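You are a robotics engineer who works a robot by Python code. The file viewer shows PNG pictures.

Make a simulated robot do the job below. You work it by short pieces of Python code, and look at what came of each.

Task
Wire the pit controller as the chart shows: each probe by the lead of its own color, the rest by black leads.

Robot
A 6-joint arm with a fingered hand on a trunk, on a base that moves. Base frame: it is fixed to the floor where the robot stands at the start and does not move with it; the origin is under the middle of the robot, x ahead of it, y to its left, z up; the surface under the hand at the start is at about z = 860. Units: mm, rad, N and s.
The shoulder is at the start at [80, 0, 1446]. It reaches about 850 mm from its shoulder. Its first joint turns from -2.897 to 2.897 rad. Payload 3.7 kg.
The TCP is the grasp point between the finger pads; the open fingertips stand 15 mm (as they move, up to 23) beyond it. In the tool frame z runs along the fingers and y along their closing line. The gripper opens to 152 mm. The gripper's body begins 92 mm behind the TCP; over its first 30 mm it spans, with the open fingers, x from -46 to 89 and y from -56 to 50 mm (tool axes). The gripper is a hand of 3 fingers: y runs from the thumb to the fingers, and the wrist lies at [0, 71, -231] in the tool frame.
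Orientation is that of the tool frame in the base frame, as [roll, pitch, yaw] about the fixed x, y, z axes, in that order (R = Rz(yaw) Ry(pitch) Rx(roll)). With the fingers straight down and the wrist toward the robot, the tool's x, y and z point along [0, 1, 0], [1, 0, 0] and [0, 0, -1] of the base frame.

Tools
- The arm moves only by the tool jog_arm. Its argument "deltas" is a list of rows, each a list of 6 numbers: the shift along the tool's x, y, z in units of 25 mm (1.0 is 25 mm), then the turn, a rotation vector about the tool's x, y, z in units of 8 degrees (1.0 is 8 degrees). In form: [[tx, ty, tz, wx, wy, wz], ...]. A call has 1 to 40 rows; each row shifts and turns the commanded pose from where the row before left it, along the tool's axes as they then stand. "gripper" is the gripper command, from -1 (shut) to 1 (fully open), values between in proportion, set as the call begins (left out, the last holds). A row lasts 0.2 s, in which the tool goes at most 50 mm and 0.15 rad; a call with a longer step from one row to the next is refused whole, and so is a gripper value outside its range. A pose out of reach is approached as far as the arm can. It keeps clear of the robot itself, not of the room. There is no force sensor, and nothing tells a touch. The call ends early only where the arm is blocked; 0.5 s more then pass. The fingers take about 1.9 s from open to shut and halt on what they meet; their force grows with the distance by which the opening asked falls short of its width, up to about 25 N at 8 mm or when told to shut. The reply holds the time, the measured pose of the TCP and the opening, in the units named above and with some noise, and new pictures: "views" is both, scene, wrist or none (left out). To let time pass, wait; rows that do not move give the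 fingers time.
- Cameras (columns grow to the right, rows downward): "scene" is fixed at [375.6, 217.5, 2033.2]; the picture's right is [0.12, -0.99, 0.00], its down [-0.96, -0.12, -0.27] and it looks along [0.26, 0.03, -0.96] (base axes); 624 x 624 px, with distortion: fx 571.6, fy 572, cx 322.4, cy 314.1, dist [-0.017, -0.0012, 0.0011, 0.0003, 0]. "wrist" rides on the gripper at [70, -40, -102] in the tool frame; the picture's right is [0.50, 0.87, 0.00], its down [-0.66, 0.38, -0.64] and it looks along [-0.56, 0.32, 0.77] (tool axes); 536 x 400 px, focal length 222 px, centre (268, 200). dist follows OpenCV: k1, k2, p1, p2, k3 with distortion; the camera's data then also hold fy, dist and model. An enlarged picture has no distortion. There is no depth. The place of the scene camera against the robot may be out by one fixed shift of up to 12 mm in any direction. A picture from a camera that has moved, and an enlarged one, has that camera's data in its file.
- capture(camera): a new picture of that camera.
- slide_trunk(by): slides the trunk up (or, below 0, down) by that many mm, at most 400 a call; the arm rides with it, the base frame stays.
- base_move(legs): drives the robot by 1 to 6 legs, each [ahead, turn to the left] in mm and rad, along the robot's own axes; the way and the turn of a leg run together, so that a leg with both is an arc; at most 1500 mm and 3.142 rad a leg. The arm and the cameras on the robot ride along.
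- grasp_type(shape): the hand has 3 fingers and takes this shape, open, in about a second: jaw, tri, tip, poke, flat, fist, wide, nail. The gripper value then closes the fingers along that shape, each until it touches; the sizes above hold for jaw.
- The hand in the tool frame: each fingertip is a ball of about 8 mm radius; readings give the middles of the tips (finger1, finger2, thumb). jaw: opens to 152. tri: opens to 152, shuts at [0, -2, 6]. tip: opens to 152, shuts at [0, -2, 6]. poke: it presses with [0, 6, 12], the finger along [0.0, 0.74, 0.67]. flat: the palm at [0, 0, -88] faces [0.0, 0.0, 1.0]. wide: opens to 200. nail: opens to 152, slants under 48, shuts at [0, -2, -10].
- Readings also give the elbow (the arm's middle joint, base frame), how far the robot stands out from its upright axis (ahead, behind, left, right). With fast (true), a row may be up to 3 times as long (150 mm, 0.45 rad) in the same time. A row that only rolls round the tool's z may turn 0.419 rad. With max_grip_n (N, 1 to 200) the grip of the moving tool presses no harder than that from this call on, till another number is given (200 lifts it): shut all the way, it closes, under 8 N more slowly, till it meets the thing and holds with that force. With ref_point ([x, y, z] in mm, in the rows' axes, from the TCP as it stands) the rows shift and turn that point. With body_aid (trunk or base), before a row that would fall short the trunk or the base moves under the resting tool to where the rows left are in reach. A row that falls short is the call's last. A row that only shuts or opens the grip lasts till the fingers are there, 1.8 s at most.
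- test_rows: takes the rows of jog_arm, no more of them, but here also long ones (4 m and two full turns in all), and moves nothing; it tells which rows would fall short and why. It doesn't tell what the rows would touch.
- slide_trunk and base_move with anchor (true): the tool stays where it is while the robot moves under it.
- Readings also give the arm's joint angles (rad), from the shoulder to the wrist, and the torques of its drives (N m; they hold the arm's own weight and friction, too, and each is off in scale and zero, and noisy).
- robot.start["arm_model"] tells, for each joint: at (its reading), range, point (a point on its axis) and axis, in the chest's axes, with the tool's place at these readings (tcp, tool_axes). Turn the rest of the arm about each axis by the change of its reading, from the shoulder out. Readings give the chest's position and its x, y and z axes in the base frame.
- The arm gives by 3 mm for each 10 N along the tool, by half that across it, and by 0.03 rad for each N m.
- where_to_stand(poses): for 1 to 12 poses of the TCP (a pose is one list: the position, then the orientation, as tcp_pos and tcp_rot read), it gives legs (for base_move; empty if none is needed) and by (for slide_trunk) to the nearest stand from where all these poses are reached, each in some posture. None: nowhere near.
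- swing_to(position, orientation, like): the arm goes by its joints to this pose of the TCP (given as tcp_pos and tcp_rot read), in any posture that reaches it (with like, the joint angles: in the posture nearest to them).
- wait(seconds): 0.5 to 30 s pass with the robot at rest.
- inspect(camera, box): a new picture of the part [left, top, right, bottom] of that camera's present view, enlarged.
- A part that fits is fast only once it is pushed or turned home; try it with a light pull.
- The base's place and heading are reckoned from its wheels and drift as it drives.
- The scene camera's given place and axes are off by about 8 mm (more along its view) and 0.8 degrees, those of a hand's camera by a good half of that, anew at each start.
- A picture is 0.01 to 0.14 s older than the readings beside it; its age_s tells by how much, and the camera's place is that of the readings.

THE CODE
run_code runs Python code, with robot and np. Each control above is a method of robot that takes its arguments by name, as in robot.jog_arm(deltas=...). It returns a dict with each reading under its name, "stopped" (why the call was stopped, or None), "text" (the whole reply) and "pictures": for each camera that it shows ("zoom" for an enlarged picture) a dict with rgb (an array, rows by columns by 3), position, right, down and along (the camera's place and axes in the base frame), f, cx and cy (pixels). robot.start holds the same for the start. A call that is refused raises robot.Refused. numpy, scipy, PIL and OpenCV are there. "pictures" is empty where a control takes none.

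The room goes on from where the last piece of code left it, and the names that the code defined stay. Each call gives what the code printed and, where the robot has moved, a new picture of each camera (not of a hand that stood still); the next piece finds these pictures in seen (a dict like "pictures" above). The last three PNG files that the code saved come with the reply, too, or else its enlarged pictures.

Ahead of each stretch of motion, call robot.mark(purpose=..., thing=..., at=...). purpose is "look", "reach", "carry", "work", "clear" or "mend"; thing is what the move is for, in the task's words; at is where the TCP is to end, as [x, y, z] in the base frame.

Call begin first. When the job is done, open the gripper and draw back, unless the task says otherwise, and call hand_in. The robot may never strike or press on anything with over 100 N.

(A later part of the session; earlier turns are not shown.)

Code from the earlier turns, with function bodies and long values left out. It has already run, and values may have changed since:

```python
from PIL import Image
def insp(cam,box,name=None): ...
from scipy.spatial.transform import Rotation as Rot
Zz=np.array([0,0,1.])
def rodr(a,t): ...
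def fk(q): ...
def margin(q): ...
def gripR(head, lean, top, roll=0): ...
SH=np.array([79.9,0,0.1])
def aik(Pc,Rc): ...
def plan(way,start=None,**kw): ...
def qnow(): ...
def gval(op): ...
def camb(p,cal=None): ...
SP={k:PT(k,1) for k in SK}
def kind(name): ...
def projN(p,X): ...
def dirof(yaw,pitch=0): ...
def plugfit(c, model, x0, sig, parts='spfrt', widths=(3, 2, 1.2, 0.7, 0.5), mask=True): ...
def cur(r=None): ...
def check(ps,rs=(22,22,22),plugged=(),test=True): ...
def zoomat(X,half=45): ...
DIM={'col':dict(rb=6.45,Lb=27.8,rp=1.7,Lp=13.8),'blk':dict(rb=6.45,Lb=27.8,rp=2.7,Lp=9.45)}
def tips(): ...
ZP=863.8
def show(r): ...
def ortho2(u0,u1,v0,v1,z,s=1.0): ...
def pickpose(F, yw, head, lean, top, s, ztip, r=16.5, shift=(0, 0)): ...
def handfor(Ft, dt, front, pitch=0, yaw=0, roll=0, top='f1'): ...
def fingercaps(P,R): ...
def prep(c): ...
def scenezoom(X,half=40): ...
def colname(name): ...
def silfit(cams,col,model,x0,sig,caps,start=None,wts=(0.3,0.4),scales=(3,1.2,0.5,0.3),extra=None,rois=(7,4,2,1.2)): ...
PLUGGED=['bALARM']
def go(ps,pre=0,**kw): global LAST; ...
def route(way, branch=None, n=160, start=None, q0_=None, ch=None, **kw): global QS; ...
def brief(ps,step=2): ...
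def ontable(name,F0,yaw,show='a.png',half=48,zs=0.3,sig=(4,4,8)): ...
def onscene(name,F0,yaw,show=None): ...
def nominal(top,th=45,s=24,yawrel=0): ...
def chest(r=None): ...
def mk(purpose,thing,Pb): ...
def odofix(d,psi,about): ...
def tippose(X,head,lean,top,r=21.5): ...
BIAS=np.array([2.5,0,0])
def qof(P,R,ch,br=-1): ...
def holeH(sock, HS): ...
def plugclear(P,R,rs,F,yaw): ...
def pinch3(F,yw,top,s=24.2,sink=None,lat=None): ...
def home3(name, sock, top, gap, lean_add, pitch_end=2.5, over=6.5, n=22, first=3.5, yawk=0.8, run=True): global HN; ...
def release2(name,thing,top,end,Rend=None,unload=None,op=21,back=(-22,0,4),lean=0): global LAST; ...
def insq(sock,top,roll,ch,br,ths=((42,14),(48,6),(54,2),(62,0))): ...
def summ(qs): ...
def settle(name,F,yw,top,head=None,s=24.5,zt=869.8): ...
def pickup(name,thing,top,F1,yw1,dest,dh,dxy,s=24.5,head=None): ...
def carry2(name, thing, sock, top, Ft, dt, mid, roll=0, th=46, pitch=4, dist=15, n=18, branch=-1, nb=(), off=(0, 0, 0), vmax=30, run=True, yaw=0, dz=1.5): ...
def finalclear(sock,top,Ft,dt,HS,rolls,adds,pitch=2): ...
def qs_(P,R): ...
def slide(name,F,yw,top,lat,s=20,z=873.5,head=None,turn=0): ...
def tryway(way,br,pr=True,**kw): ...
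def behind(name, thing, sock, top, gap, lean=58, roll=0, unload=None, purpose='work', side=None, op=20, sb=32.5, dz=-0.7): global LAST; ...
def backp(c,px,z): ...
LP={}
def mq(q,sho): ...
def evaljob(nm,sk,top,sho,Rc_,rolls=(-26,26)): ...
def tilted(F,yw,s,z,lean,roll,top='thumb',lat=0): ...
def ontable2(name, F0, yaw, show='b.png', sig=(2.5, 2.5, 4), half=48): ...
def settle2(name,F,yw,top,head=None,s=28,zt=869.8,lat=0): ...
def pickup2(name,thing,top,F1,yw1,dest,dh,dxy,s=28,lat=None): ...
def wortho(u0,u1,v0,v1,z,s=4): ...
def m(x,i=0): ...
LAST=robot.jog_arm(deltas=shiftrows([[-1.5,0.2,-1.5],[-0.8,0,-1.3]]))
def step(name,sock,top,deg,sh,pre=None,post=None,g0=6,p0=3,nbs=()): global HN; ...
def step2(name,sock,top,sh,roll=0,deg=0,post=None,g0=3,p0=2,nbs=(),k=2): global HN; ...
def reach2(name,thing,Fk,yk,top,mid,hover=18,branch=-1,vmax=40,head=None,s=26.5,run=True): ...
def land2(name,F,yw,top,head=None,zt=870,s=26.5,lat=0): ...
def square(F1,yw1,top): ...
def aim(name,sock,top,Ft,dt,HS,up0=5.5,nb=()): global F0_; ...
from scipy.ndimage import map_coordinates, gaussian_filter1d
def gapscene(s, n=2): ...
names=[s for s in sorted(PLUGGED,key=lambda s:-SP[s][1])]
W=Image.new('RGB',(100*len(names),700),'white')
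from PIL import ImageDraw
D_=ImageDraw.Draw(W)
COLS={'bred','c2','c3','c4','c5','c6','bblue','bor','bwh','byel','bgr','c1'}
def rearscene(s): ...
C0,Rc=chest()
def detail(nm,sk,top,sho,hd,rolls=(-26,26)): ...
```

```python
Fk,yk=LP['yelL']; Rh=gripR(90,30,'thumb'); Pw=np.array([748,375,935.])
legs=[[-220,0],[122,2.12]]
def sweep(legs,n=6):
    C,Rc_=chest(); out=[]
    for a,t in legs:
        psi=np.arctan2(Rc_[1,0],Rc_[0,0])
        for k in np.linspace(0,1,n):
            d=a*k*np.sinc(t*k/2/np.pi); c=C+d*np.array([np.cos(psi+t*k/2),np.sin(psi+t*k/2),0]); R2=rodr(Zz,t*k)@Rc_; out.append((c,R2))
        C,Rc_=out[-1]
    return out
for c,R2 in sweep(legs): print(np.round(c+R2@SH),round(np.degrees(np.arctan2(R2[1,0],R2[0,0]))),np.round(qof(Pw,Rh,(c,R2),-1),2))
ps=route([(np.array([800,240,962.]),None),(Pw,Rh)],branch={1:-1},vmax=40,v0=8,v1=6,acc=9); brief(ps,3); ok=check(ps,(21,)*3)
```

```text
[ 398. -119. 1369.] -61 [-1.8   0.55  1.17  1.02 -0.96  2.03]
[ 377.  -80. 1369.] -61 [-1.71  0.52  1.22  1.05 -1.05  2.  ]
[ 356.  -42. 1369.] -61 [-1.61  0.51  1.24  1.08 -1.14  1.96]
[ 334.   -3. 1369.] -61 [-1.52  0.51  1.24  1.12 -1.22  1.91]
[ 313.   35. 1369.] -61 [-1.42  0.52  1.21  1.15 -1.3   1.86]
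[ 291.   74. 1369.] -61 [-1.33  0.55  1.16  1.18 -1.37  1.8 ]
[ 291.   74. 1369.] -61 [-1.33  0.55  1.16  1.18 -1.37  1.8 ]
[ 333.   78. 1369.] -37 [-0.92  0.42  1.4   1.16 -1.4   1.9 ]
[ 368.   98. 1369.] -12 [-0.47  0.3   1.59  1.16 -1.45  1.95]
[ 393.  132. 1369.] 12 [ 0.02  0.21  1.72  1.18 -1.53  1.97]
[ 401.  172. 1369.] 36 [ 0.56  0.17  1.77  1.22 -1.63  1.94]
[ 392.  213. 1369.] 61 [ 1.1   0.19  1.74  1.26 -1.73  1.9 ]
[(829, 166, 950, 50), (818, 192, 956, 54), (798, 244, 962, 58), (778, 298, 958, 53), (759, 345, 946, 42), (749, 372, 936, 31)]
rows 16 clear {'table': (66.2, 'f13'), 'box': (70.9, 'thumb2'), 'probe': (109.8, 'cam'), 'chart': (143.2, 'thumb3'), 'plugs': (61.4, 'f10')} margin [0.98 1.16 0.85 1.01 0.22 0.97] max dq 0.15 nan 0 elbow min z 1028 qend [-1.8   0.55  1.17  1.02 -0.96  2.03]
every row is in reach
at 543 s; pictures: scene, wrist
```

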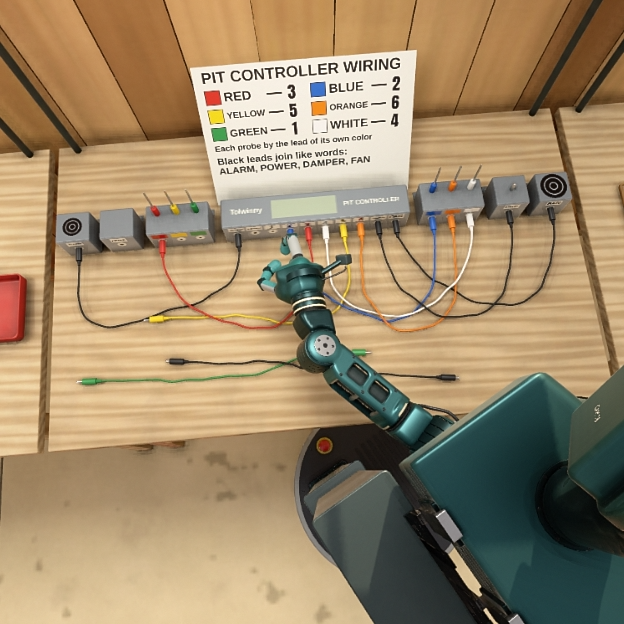

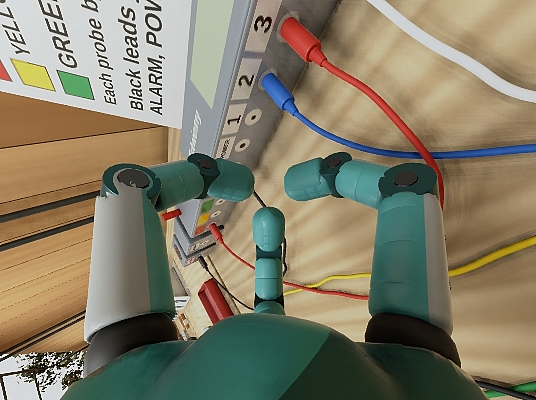

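```python
from PIL import Image
p=robot.capture(camera='scene'); Image.fromarray(p['pictures']['scene']['rgb']).resize((936,936)).save('a.png')
im=ortho2(500,930,-220,700,ZP,1.4); 
(im if isinstance(im,Image.Image) else Image.fromarray(im)).save('b.png')
```

```text
at 543 s; pictures: a.png, b.png
```

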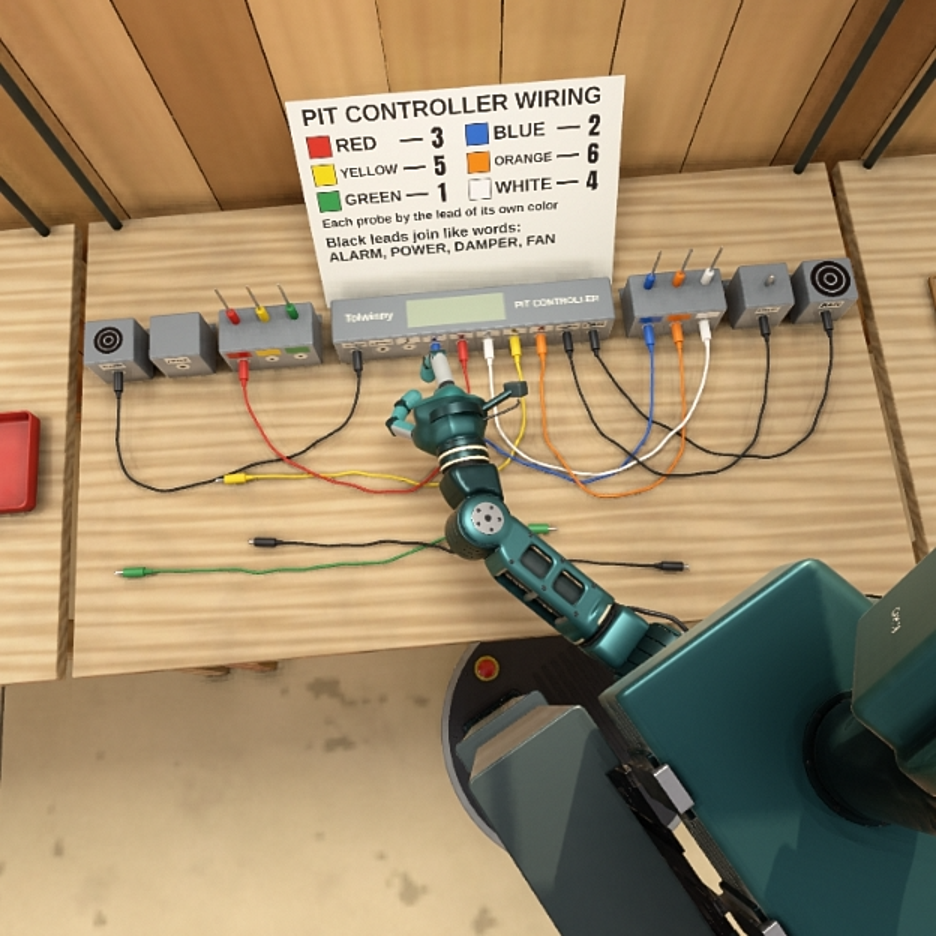

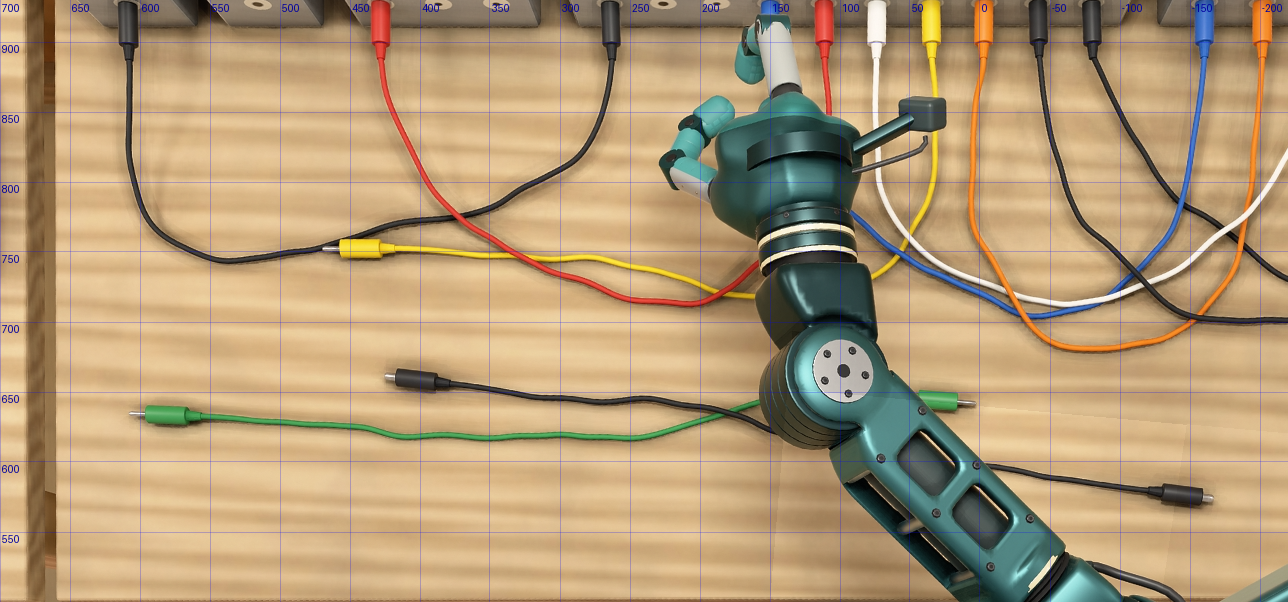

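```python
P,R=cur(); print(P, qnow())
Pw=np.array([748,375,935.]); Rh=gripR(90,30,'thumb')
brief(ps,2); ok=check(ps,(21,21,21))
if ok:
    TH='yellow lead plug for the probe'
    mk('reach',TH,Pw); go(ps,gripper=gval(26),max_grip_n=200)
    Fy,yy=onscene('yelL',(752,456),90)
    H0,y0=ontable2('yelL',Fy-BIAS,yy,sig=(3,3,3),show='a.png')
    print(Fy,yy,H0,y0,BIAS)
```

```text
[828.51 165.51 949.56] [-1.89  0.06  1.72  1.85  0.74  1.51]
[(829, 166, 950, 50), (823, 179, 953, 52), (812, 209, 959, 56), (798, 244, 962, 58), (784, 280, 960, 56), (771, 314, 955, 50), (759, 345, 946, 42), (751, 367, 938, 34), (748, 375, 935, 30)]
rows 16 clear {'table': (66.2, 'f13'), 'box': (70.9, 'thumb2'), 'probe': (109.8, 'cam'), 'chart': (143.2, 'thumb3'), 'plugs': (61.4, 'f10')} margin [0.98 1.16 0.85 1.01 0.22 0.97] max dq 0.15 nan 0 elbow min z 1028 qend [-1.8   0.55  1.17  1.02 -0.96  2.03]
every row is in reach
t 546.2 P [749.79 373.44 934.29] open 25.5 r [22.1, 21.4, 20.4] tz [-11.0, -10.1, -10.4] F [ 1.4  2.1 -1.4] stopped None
  err [ 1.79 -1.56 -0.71] mrad [-1.51  1.54 -4.73] q [-1.8   0.55  1.17  1.02 -0.95  2.03]
yelL scene [752.47 456.11  89.99] [490] [486] edge [752.25 455.93  90.29] 67 64
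yelL edge [748.85 456.33  90.13 863.93] [99, 0] [101]
tips [[-98.2, -19.7, 938.2], [-97.9, 17.3, 937.3], [-70.4, -1.5, 953.5]]
[752.25 455.93 863.8 ] 90.29105502483714 [748.85 456.33 863.93] 90.13221246628349 [2.5 0.  0. ]
at 546 s; pictures: scene, wrist, a.png
```

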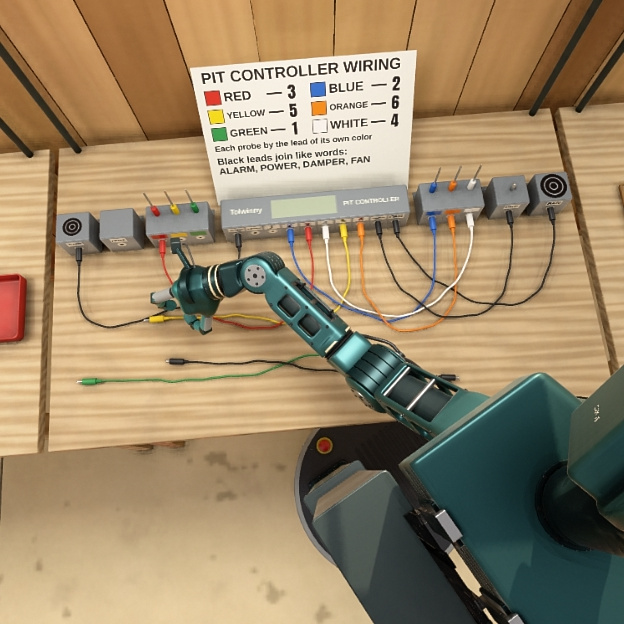

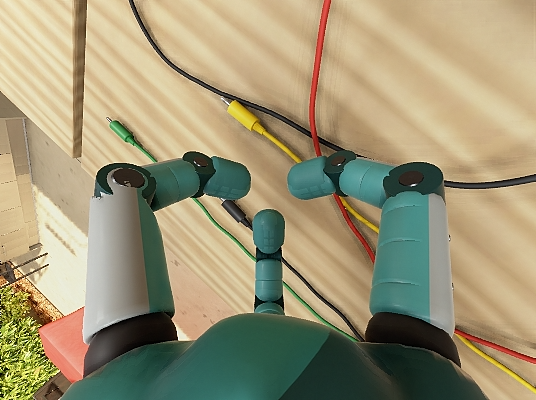

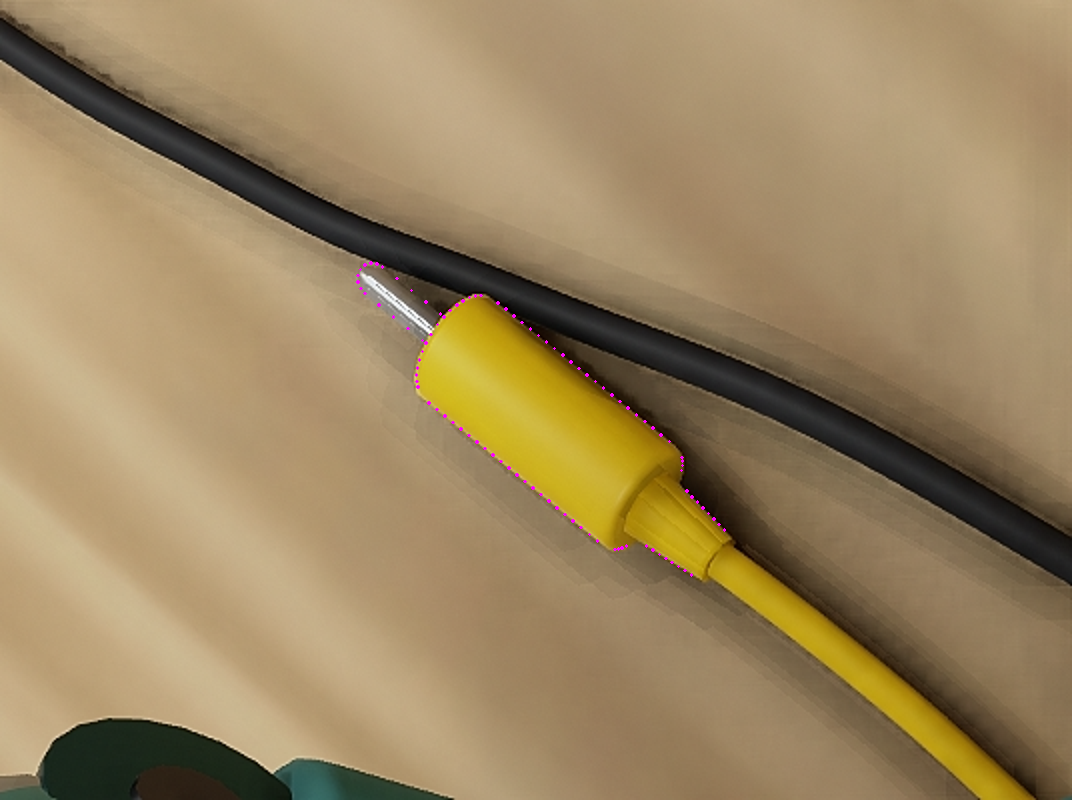

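```python
Fg,yg=onscene('grL',(634,594),88)
G0,yg0=ontable2('grL',Fg-BIAS,yg,sig=(4,4,3),show='b.png',half=30)
print(G0,yg0)
print(LAST['text'])
C,Rc=chest(); print(C,Rc)
```

```text
grL scene [633.61 594.18  88.5 ] [497] [289] edge [634.03 594.04  87.87] 67 66
grL edge [631.12 593.8   87.93 863.88] [101, 0] [101]
tips [[-230.5, -146.0, 938.2], [-231.6, -109.1, 937.3], [-203.4, -126.8, 953.5]]
[631.12 593.8  863.88] 87.92534682559416
clock: 546.2
tcp_pos: [635.3, 548.8, 933.2]
tcp_rot: [-2.618, -0.002, 0.249]
opening: 25.5
shape: nail
fingertips: [[19.0, 11.2, -11.0], [-18.0, 11.6, -10.1], [0.6, -20.4, -10.4]]
joint angles: [-1.798, 0.548, 0.0, 1.168, 1.016, -0.955, 2.032]
joint torques: [-0.33, 13.82, -0.15, 5.98, 0.72, 0.26, -0.08]
elbow: [533.8, 155.9, 1094.2]
joints allow a turn about the tool's z of: [0.524, -1.396]
trunk travel left (down, up): [-729.0, 111.0]
robot x, y, heading: [367.4, 40.3, -0.81]
stands out: [268.0, 268.0, 623.0, 304.0]
chest position: [364.3, 41.3, 1368.7]
chest axes: [[0.6913, -0.7226, 0.0001], [0.7226, 0.6913, -0.0004], [0.0002, 0.0003, 1.0]]
[ 359.31  -48.48 1368.7 ] [[ 0.49  0.87  0.  ]
 [-0.87  0.49  0.  ]
 [ 0.   -0.    1.  ]]
at 546 s; pictures: b.png
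```

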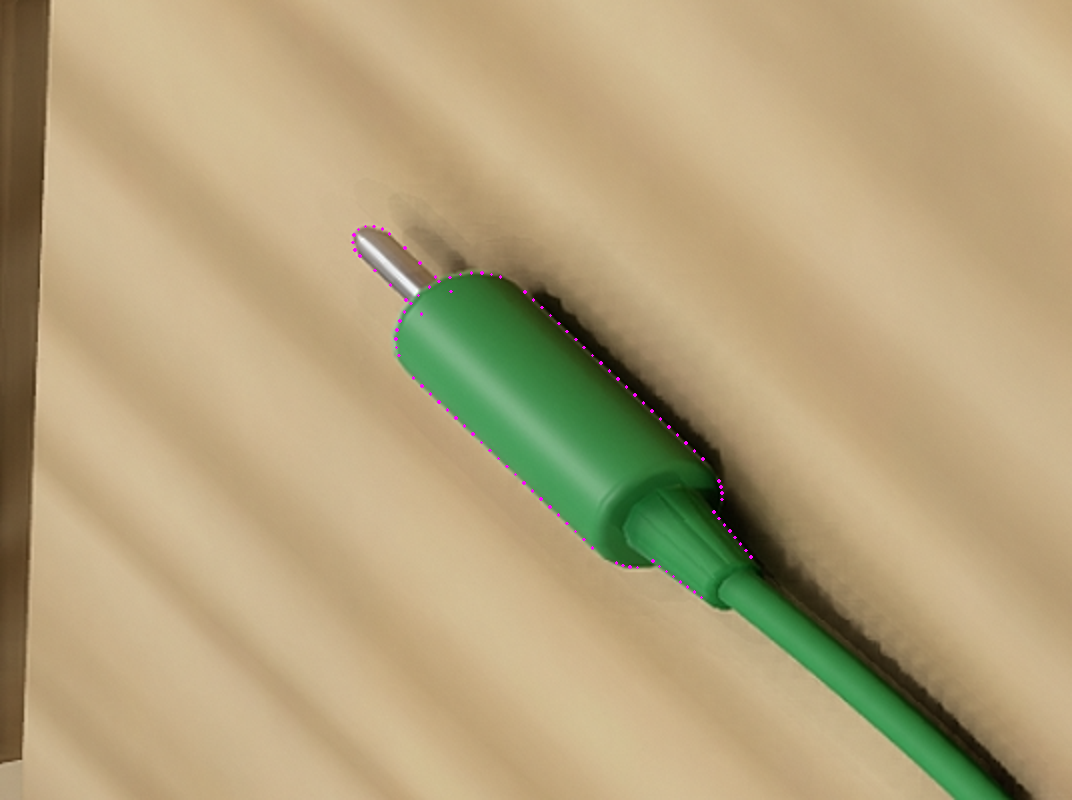

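```python
print(robot.start['text'][:1500])
def drive(legs,n=12):
    C,Rc=chest(); x,y,h=C[0],C[1],np.arctan2(Rc[1,0],Rc[0,0]); out=[]
    for a,t in legs:
        for k in range(n):
            x+=a/n*np.cos(h+t/n/2); y+=a/n*np.sin(h+t/n/2); h+=t/n; out.append((x,y,h))
    return out
P,R=cur(); q=qnow()
for x,y,h in drive([[-220,0],[122,2.12]])[::2]+[drive([[-220,0],[122,2.12]])[-1]]:
    C=np.array([x,y,1368.7]); Rc=rodr(Zz,h); s=aik(Rc.T@(P-C),Rc.T@R)
    q=min(s,key=lambda z:np.abs(z-q).sum()) if len(s) else q
    print(np.round([x,y,np.degrees(h)]),len(s),np.round(q,2),np.round(C+Rc@fk(q)[2][2]))
Image.fromarray(robot.start['pictures']['scene']['rgb']).resize((936,936)).save('a.png')
```

```text
clock: 0.0
tcp_pos: [529.9, -80.3, 923.1]
tcp_rot: [-3.141, 0.0, 1.57]
opening: 151.8
shape: jaw
fingertips: [[73.3, 42.2, 5.6], [-73.1, 42.5, 5.4], [0.7, -83.6, 5.9]]
joint angles: [0.152, 0.867, 0.0, 0.452, -0.108, -2.011, -0.164]
joint torques: [-0.3, 15.85, -0.36, 3.78, 0.03, -0.68, -0.13]
elbow: [361.6, -43.1, 1252.8]
trunk travel left (down, up): [-807.0, 33.0]
robot x, y, heading: [-1.3, -2.7, 0.005]
stands out: [657.0, 268.0, 304.0, 304.0]
chest position: [-0.2, -0.9, 1445.2]
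chest axes: [[1.0, 0.0, 0.0], [0.0, 1.0, 0.0], [0.0, 0.0, 1.0]]
[350. -32. -61.] 2 [-1.76  0.54  1.19  1.03 -1.    2.02] [ 546.   28. 1093.]
[333.  -0. -61.] 2 [-1.68  0.52  1.22  1.06 -1.07  1.99] [ 534.   45. 1089.]
[315.  32. -61.] 2 [-1.6   0.51  1.24  1.09 -1.14  1.95] [ 523.   62. 1088.]
[297.  64. -61.] 2 [-1.52  0.51  1.24  1.12 -1.21  1.91] [ 513.   81. 1088.]
[279.  96. -61.] 2 [-1.44  0.52  1.22  1.14 -1.28  1.87] [ 504.  100. 1090.]
[261. 128. -61.] 2 [-1.36  0.54  1.18  1.17 -1.34  1.82] [ 497.  119. 1095.]
[258. 135. -51.] 2 [-1.16  0.5   1.25  1.17 -1.38  1.84] [ 495.  126. 1086.]
[273. 122. -31.] 2 [-0.81  0.39  1.44  1.15 -1.41  1.92] [ 497.  126. 1066.]
[292. 115. -10.] 2 [-0.43  0.29  1.6   1.16 -1.45  1.96] [ 498.  133. 1051.]
[313. 115.  10.] 2 [-0.01  0.21  1.71  1.18 -1.52  1.97] [ 496.  149. 1043.]
[332. 122.  30.] 2 [ 0.43  0.17  1.76  1.21 -1.6   1.95] [ 494.  172. 1039.]
[347. 135.  50.] 2 [ 0.88  0.18  1.76  1.24 -1.69  1.92] [ 492.  197. 1039.]
[353. 143.  61.] 2 [ 1.1   0.19  1.73  1.25 -1.73  1.9 ] [ 492.  209. 1041.]
at 546 s; pictures: a.png
```

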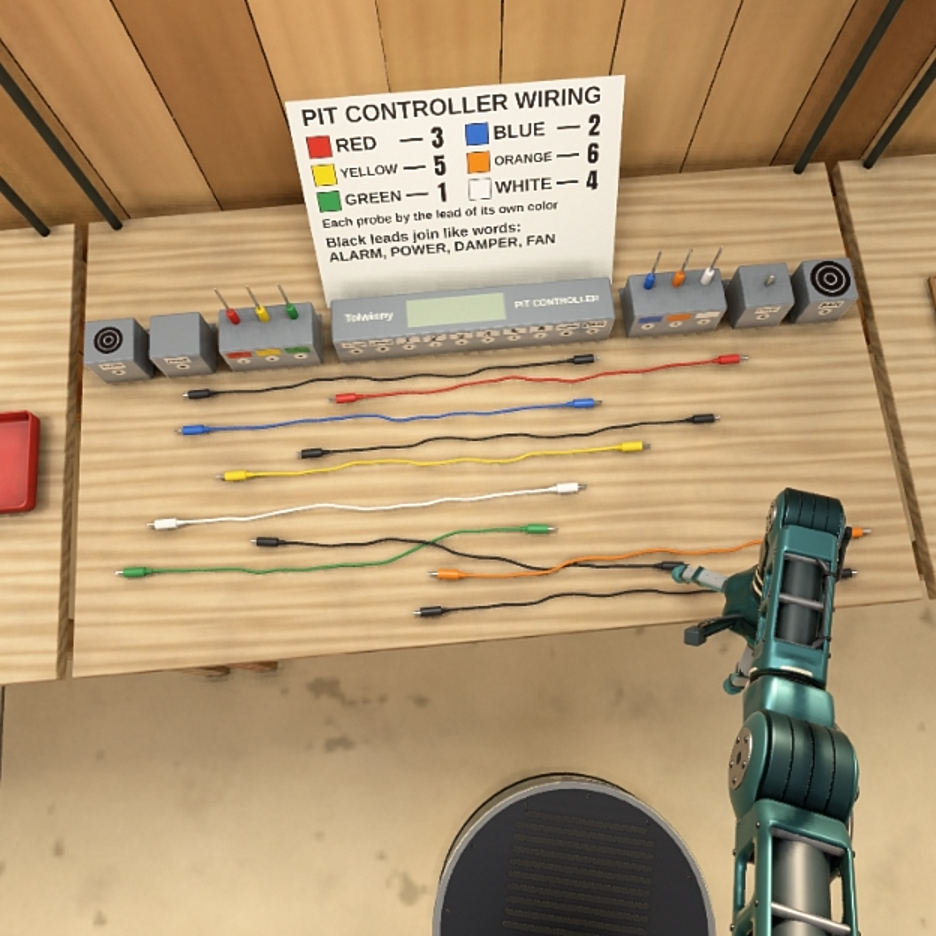

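```python
P0,R0=cur()
mk('reach',TH,P0)
LAST=robot.base_move(legs=[[-220,0],[122,2.12]],anchor=True); print(LAST['text']); show(LAST)
P2,R2=cur(); print(P2-P0,Rot.from_matrix(R2@R0.T).as_rotvec()*1000)
print(chest())
```

```text
clock: 568.7
tcp_pos: [623.5, 558.4, 934.6]
tcp_rot: [-2.616, 0.0, 0.278]
opening: 25.5
shape: nail
fingertips: [[19.0, 11.2, -11.0], [-18.0, 11.6, -10.1], [0.6, -20.4, -10.4]]
joint angles: [1.108, 0.194, 0.0, 1.731, 1.257, -1.726, 1.894]
joint torques: [0.08, 8.4, -0.23, 5.2, 0.96, 0.27, -0.1]
elbow: [420.6, 329.9, 1039.6]
trunk travel left (down, up): [-729.0, 111.0]
robot x, y, heading: [307.2, 226.3, 1.342]
stands out: [439.0, 268.0, 304.0, 380.0]
chest position: [306.6, 225.1, 1369.5]
chest axes: [[0.2248, 0.9744, 0.0], [-0.9744, 0.2248, 0.0001], [0.0001, 0.0, 1.0]]
cut short: leg 2
t 568.7 P [742.05 383.9  934.29] open 25.5 r [22.1, 21.4, 20.4] tz [-11.0, -10.1, -10.4] F [0.2 0.3 2.2] stopped None
[-7.74 10.46 -0.  ] [ 2.41 -0.58 26.48]
(array([ 349.87,  143.93, 1369.5 ]), array([[ 0.46, -0.89,  0.  ],
       [ 0.89,  0.46, -0.  ],
       [-0.  ,  0.  ,  1.  ]]))
at 569 s; pictures: scene, wrist
```

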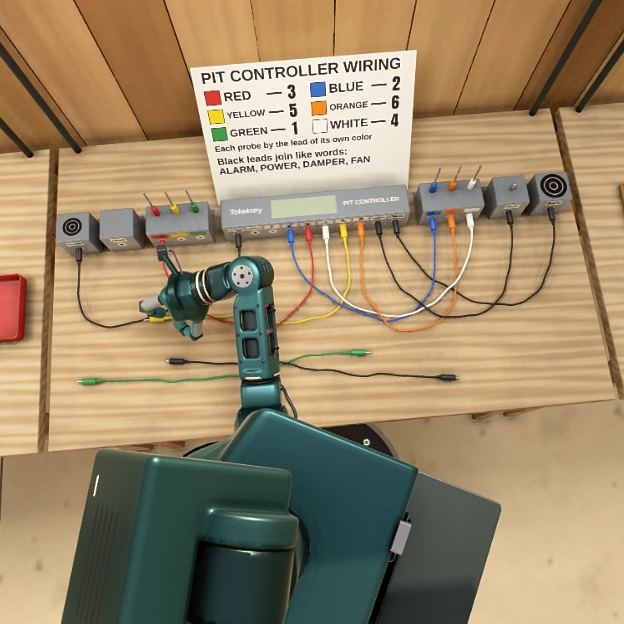

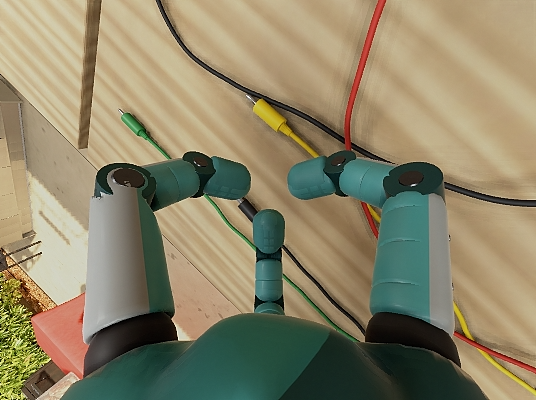

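```python
def findplug(name,F0,yaw,show=None,rng_=12):
    P,R=cur(); caps=fingercaps(P,R); c=prep(camb(zoomat(np.array([F0[0],F0[1],ZP])-12*dirof(yaw),55))); m=lambda x,i=0:(np.array([x[0],x[1],ZP]),dirof(x[2]),DIM[kind(name)])
    x,info=silfit([c],colname(name),m,[F0[0],F0[1],yaw],[15,15,10],[caps[0],caps[2]] if False else [])
    return x
xa=findplug('yelL',H0,y0); xb=findplug('grL',G0,yg0); print(xa,xb)
H1,y1=ontable2('yelL',xa,xa[2],sig=(3,3,3),show='a.png')
G1,yg1=ontable2('grL',xb,xb[2],sig=(4,4,3),show='b.png',half=30)
dyaw=np.arctan2(*(G1-H1)[1::-1])-np.arctan2(*(G0-H0)[1::-1]); print(H1-H0,G1-G0,np.degrees(dyaw),y1-y0,yg1-yg0)
```

```text
[755.06 446.32  88.95] [627.55 602.78  87.41]
yelL edge [755.12 446.24  89.16 863.92] [99, 0] [101]
tips [[-77.0, -7.4, 938.2], [-78.3, 29.6, 937.2], [-50.1, 12.0, 953.5]]
grL edge [632.19 606.68  87.02 863.74] [38, 0] [42]
tips [[-230.5, -141.4, 938.2], [-233.1, -104.5, 937.2], [-204.3, -121.0, 953.5]]
[  6.27 -10.08  -0.  ] [ 1.06 12.88 -0.13] -3.1135324031621057 -0.9734594442070232 -0.9084556485071573
at 569 s; pictures: a.png, b.png
```

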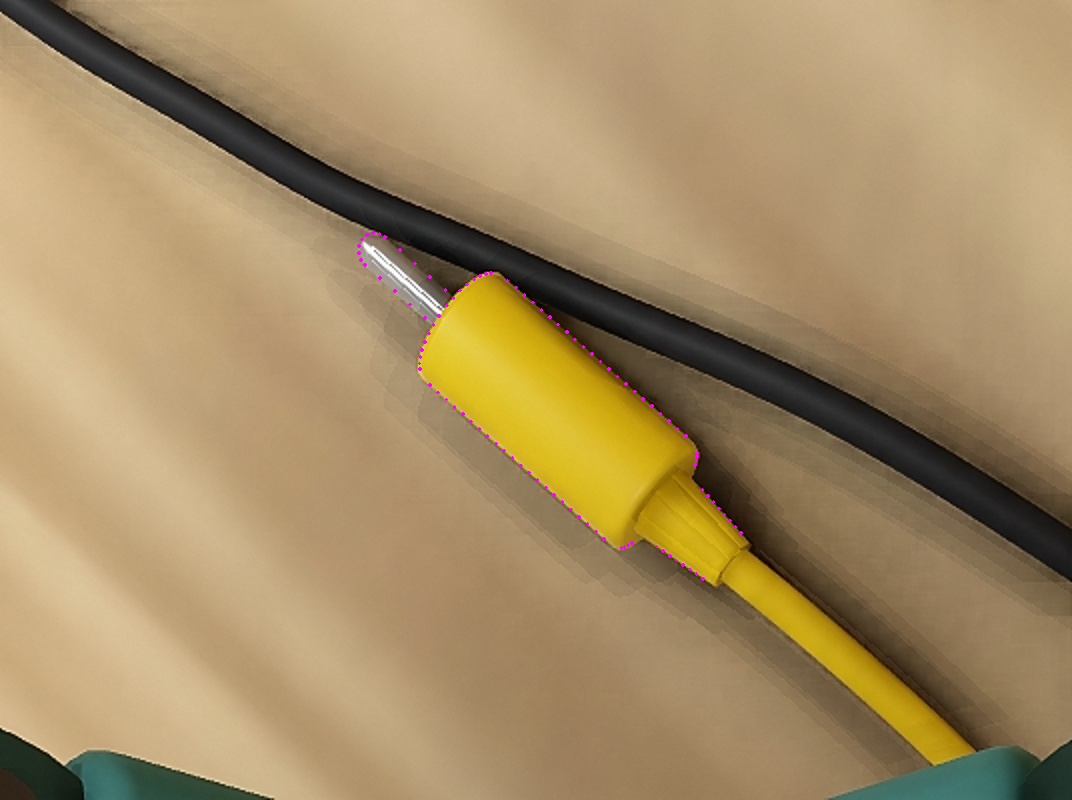

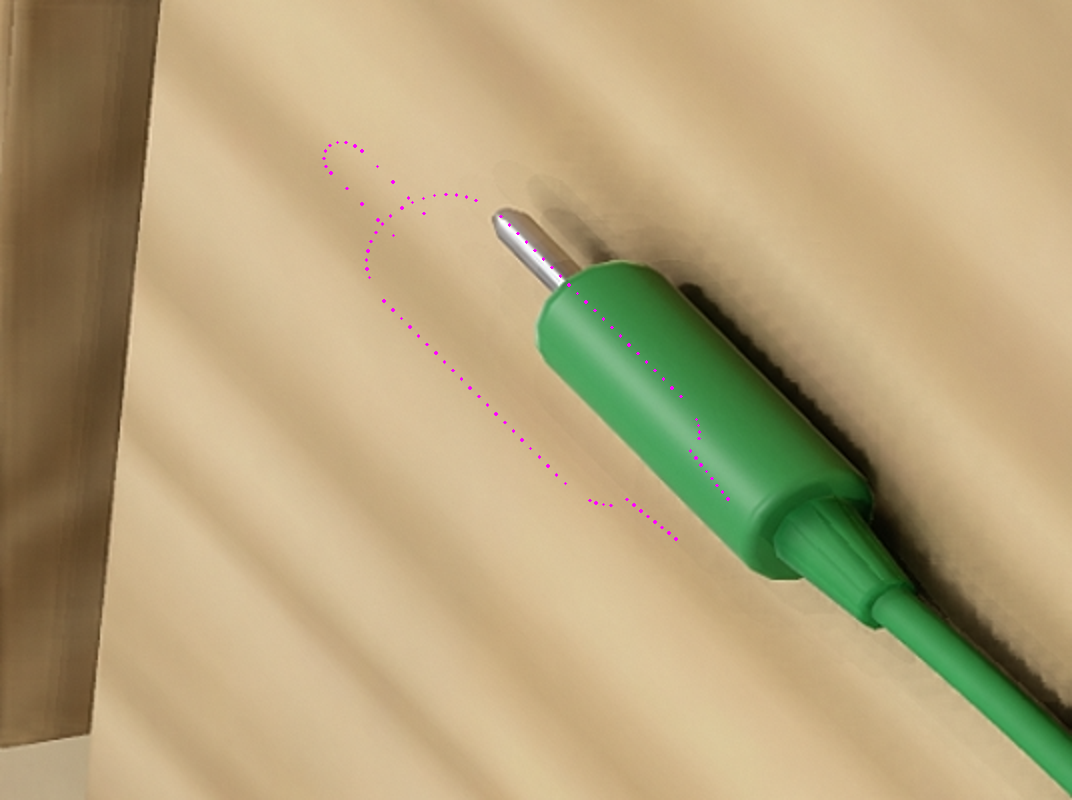

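```python
Gg=H1+rodr(Zz,np.radians(-0.97))@(G0-H0)
G1,yg1=ontable2('grL',Gg,yg0-0.97,sig=(3,3,3),show='b.png',half=30)
dyaw=np.arctan2(*(G1-H1)[1::-1])-np.arctan2(*(G0-H0)[1::-1]); print(H1-H0,G1-G0,np.degrees(dyaw),y1-y0,yg1-yg0)
```

```text
grL edge [640.44 585.51  86.82 863.77] [101, 0] [101]
tips [[-209.4, -132.7, 938.2], [-212.1, -95.8, 937.2], [-183.2, -112.3, 953.5]]
[  6.27 -10.08  -0.  ] [ 9.32 -8.29 -0.1 ] -1.104041862103933 -0.9734594442070232 -1.1007262720089273
at 569 s; pictures: b.png
```

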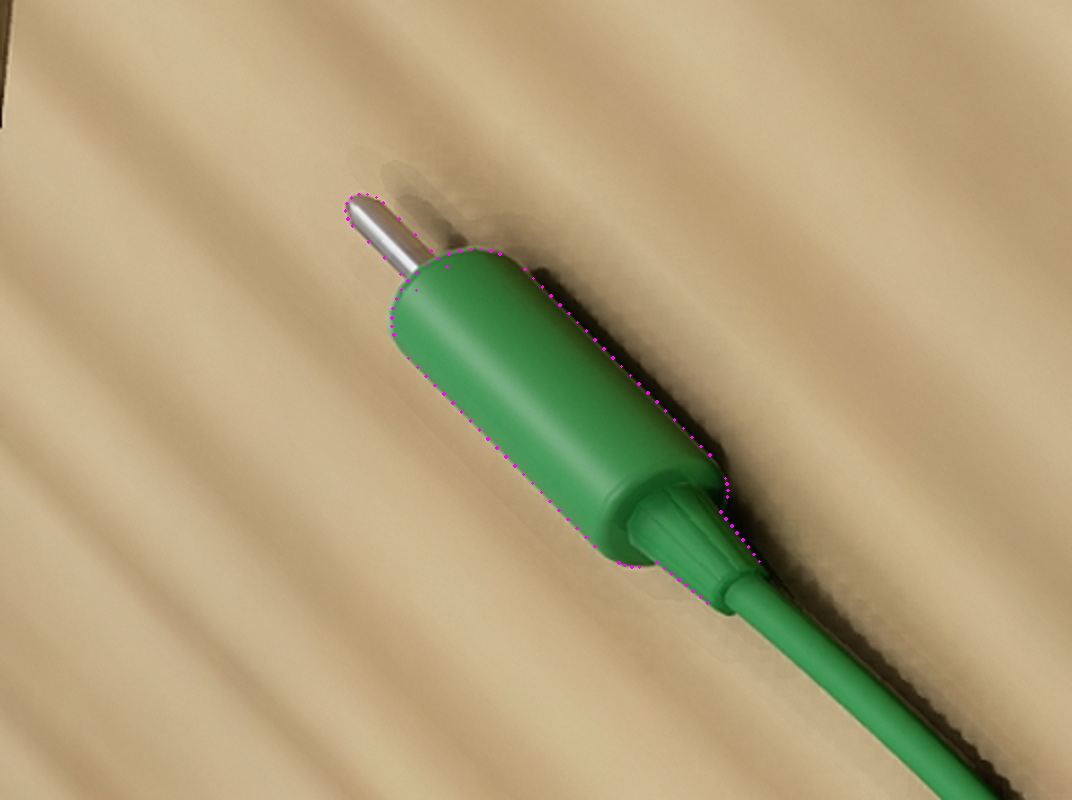

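```python
odofix(np.r_[(H0-H1)[:2],0],np.radians(1.08),H1*[1,1,0])
C0,Rc=chest(); print(C0,cur()[0])
F,yw=ontable2('yelL',H0,y0,sig=(2,2,2),show=None)
```

```text
ODO yaw -0.4 shift at centre [-0.73 -6.63  0.  ]
[ 349.36  146.43 1369.5 ] [736.95 393.75 934.29]
yelL edge [748.85 456.31  90.25 863.92] [100, 0] [101]
tips [[-77.0, -7.4, 938.2], [-78.2, 29.6, 937.2], [-50.0, 12.0, 953.5]]
at 569 s; pictures: 3921_zoom.png
```

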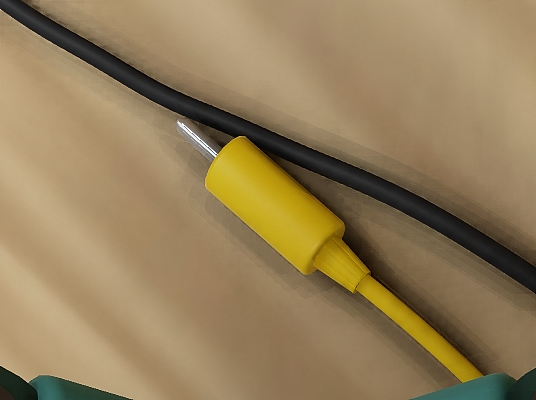

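```python
im=wortho(700,810,360,500,858.5,s=7); im.save('a.png') if isinstance(im,Image.Image) else Image.fromarray(im).save('a.png')
Ph,Rh=pickpose(F,yw,yw,30,'thumb',26.5,870); print(Ph)
```

```text
[748.91 441.85 867.01]
at 569 s; pictures: a.png
```

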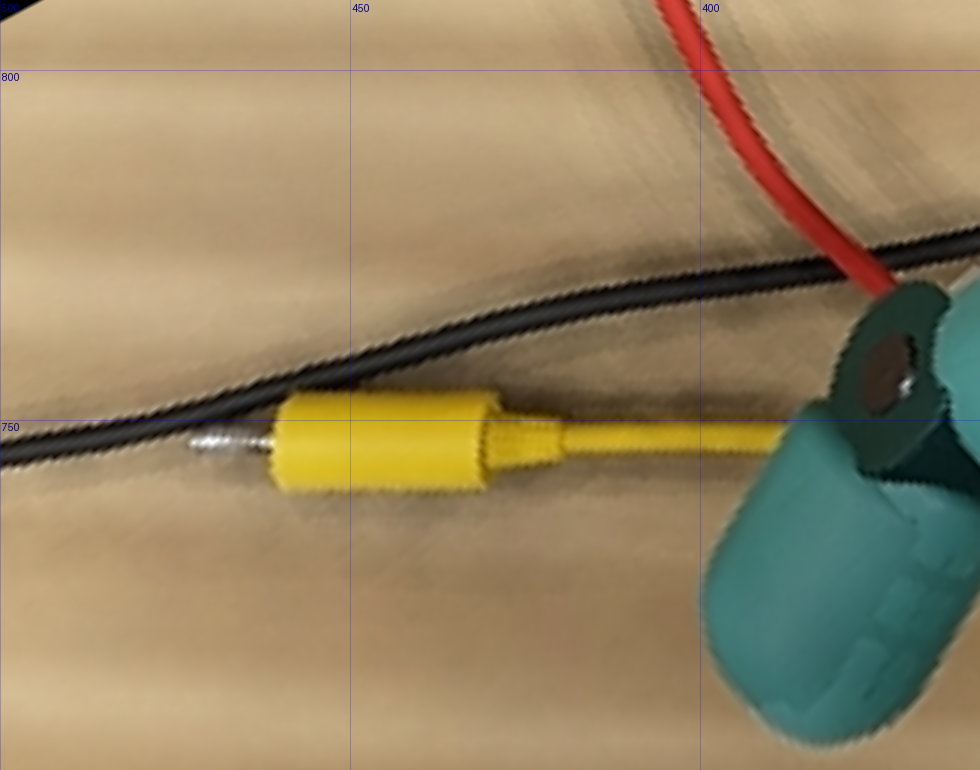

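```python
name='yelL'; top='thumb'; sock='byel'
d=dirof(yw); l=np.cross(Zz,d); X=F-21*d; X[2]=873; lat=35
P1,R1=tippose(X,yw,30,top); P2,R2=tippose(X+lat*l,yw,30,top)
ps=plan([(P1+[-2,-10,28],R1),(P1+[0,0,7],R1),(P1+0.12*lat*l,R1),(P1+0.5*lat*l,R1),(P2,R2)],vmax=11,wmax=0.08,v0=5,v1=3,acc=4); brief(ps,1)
if check(ps,(21.5,)*3):
    mk('reach',TH,P2); go(ps)
    F1,yw1=ontable(name,F+(lat-6)*l,yw,sig=(5,5,10),show='b.png')
    F1,yw1=ontable2(name,F1,yw1)
```

```text
[(737, 394, 934, 30), (738, 400, 932, 30), (740, 408, 927, 30), (742, 417, 921, 30), (744, 425, 915, 30), (745, 432, 908, 30), (747, 438, 899, 30), (748, 444, 891, 30), (749, 449, 882, 30), (747, 450, 872, 30), (737, 449, 870, 30), (727, 449, 870, 30), (719, 449, 870, 30), (714, 449, 870, 30)]
rows 13 clear {'table': (4.3, 'f13'), 'box': (82.0, 'cam'), 'probe': (106.3, 'cam'), 'chart': (180.8, 'cam'), 'plugs': (59.8, 'f17')} margin [1.75 1.26 0.84 1.61 0.28 1.11] max dq 0.04 nan 0 elbow min z 1034 qend [ 0.94  0.1   1.6   1.2  -1.47  1.75]
every row is in reach
t 571.7 P [712.84 450.72 870.25] open 25.5 r [22.1, 21.4, 20.4] tz [-11.0, -10.1, -10.4] F [-0.4  0.7  1.8] stopped None
  err [-1.03  1.35  0.36] mrad [-2.53 -3.06 -2.79] q [ 0.94  0.1   1.62  1.2  -1.46  1.76]
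yelL sil [713.97 454.87 103.38 863.44] [218] [147] edge [713.81 454.74 103.88 863.53] 48 47
yelL edge [713.98 454.71 103.72 863.8 ] [80, 0] [81]
tips [[-22.8, -12.8, 874.3], [-14.0, 23.1, 873.2], [8.4, -1.4, 889.4]]
at 572 s; pictures: scene, wrist, b.png
```

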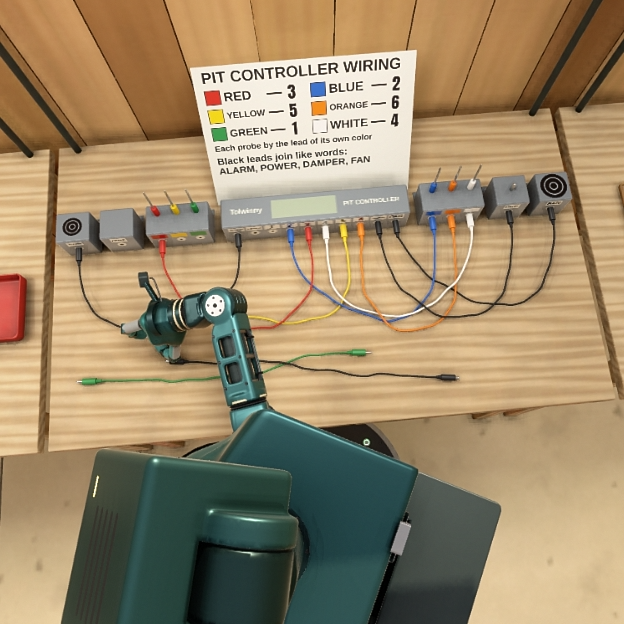

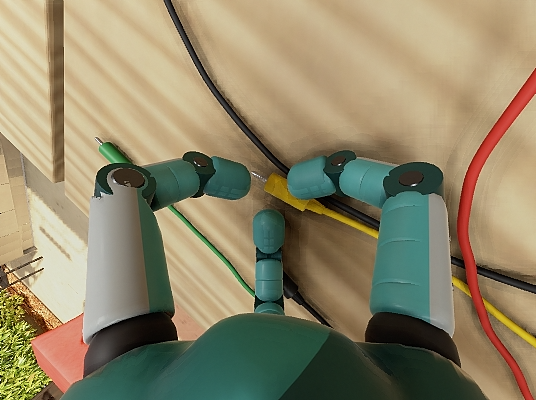

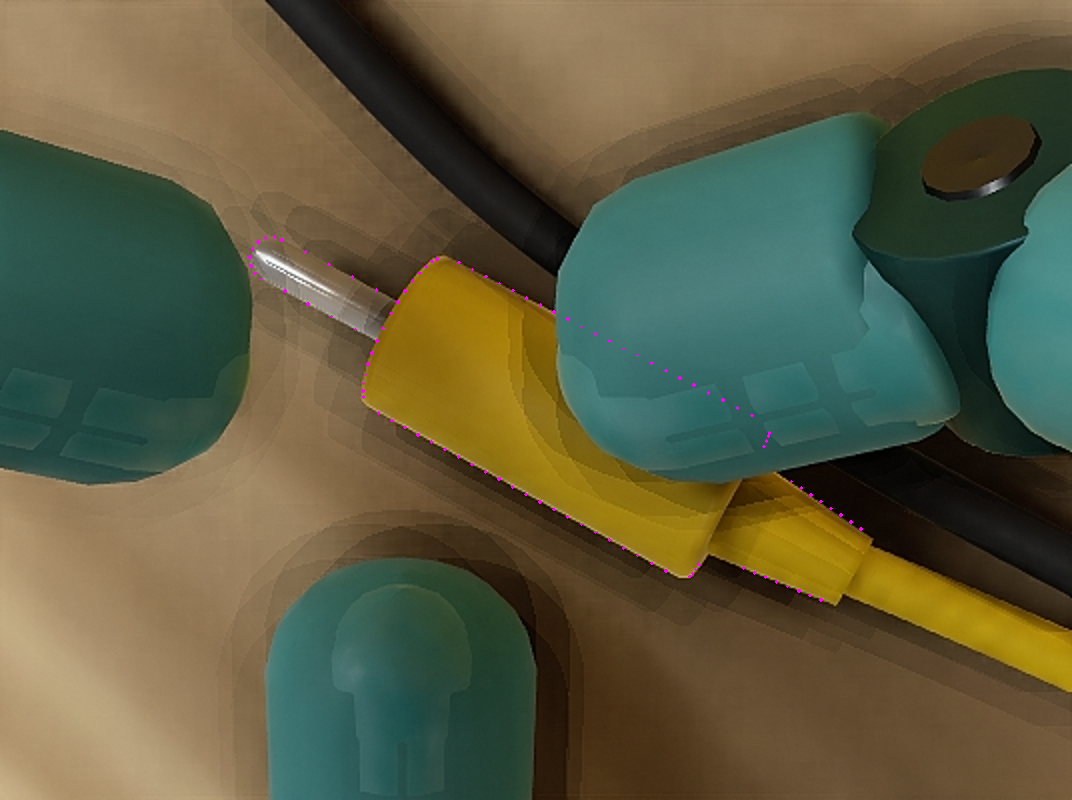

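```python
im=wortho(670,790,350,520,859.6,s=6); im.save('a.png')
z=insp('wrist',[230,100,490,300]); Image.fromarray(z['rgb']).resize((1072,800)).save('b.png')
im=ortho2(640,920,230,640,ZP,2.6); im.save('c.png')
print(tips())
```

```text
[[731.86 435.56 874.27]
 [694.86 435.6  873.18]
 [713.37 463.23 889.43]]
at 572 s; pictures: a.png, b.png, c.png
```

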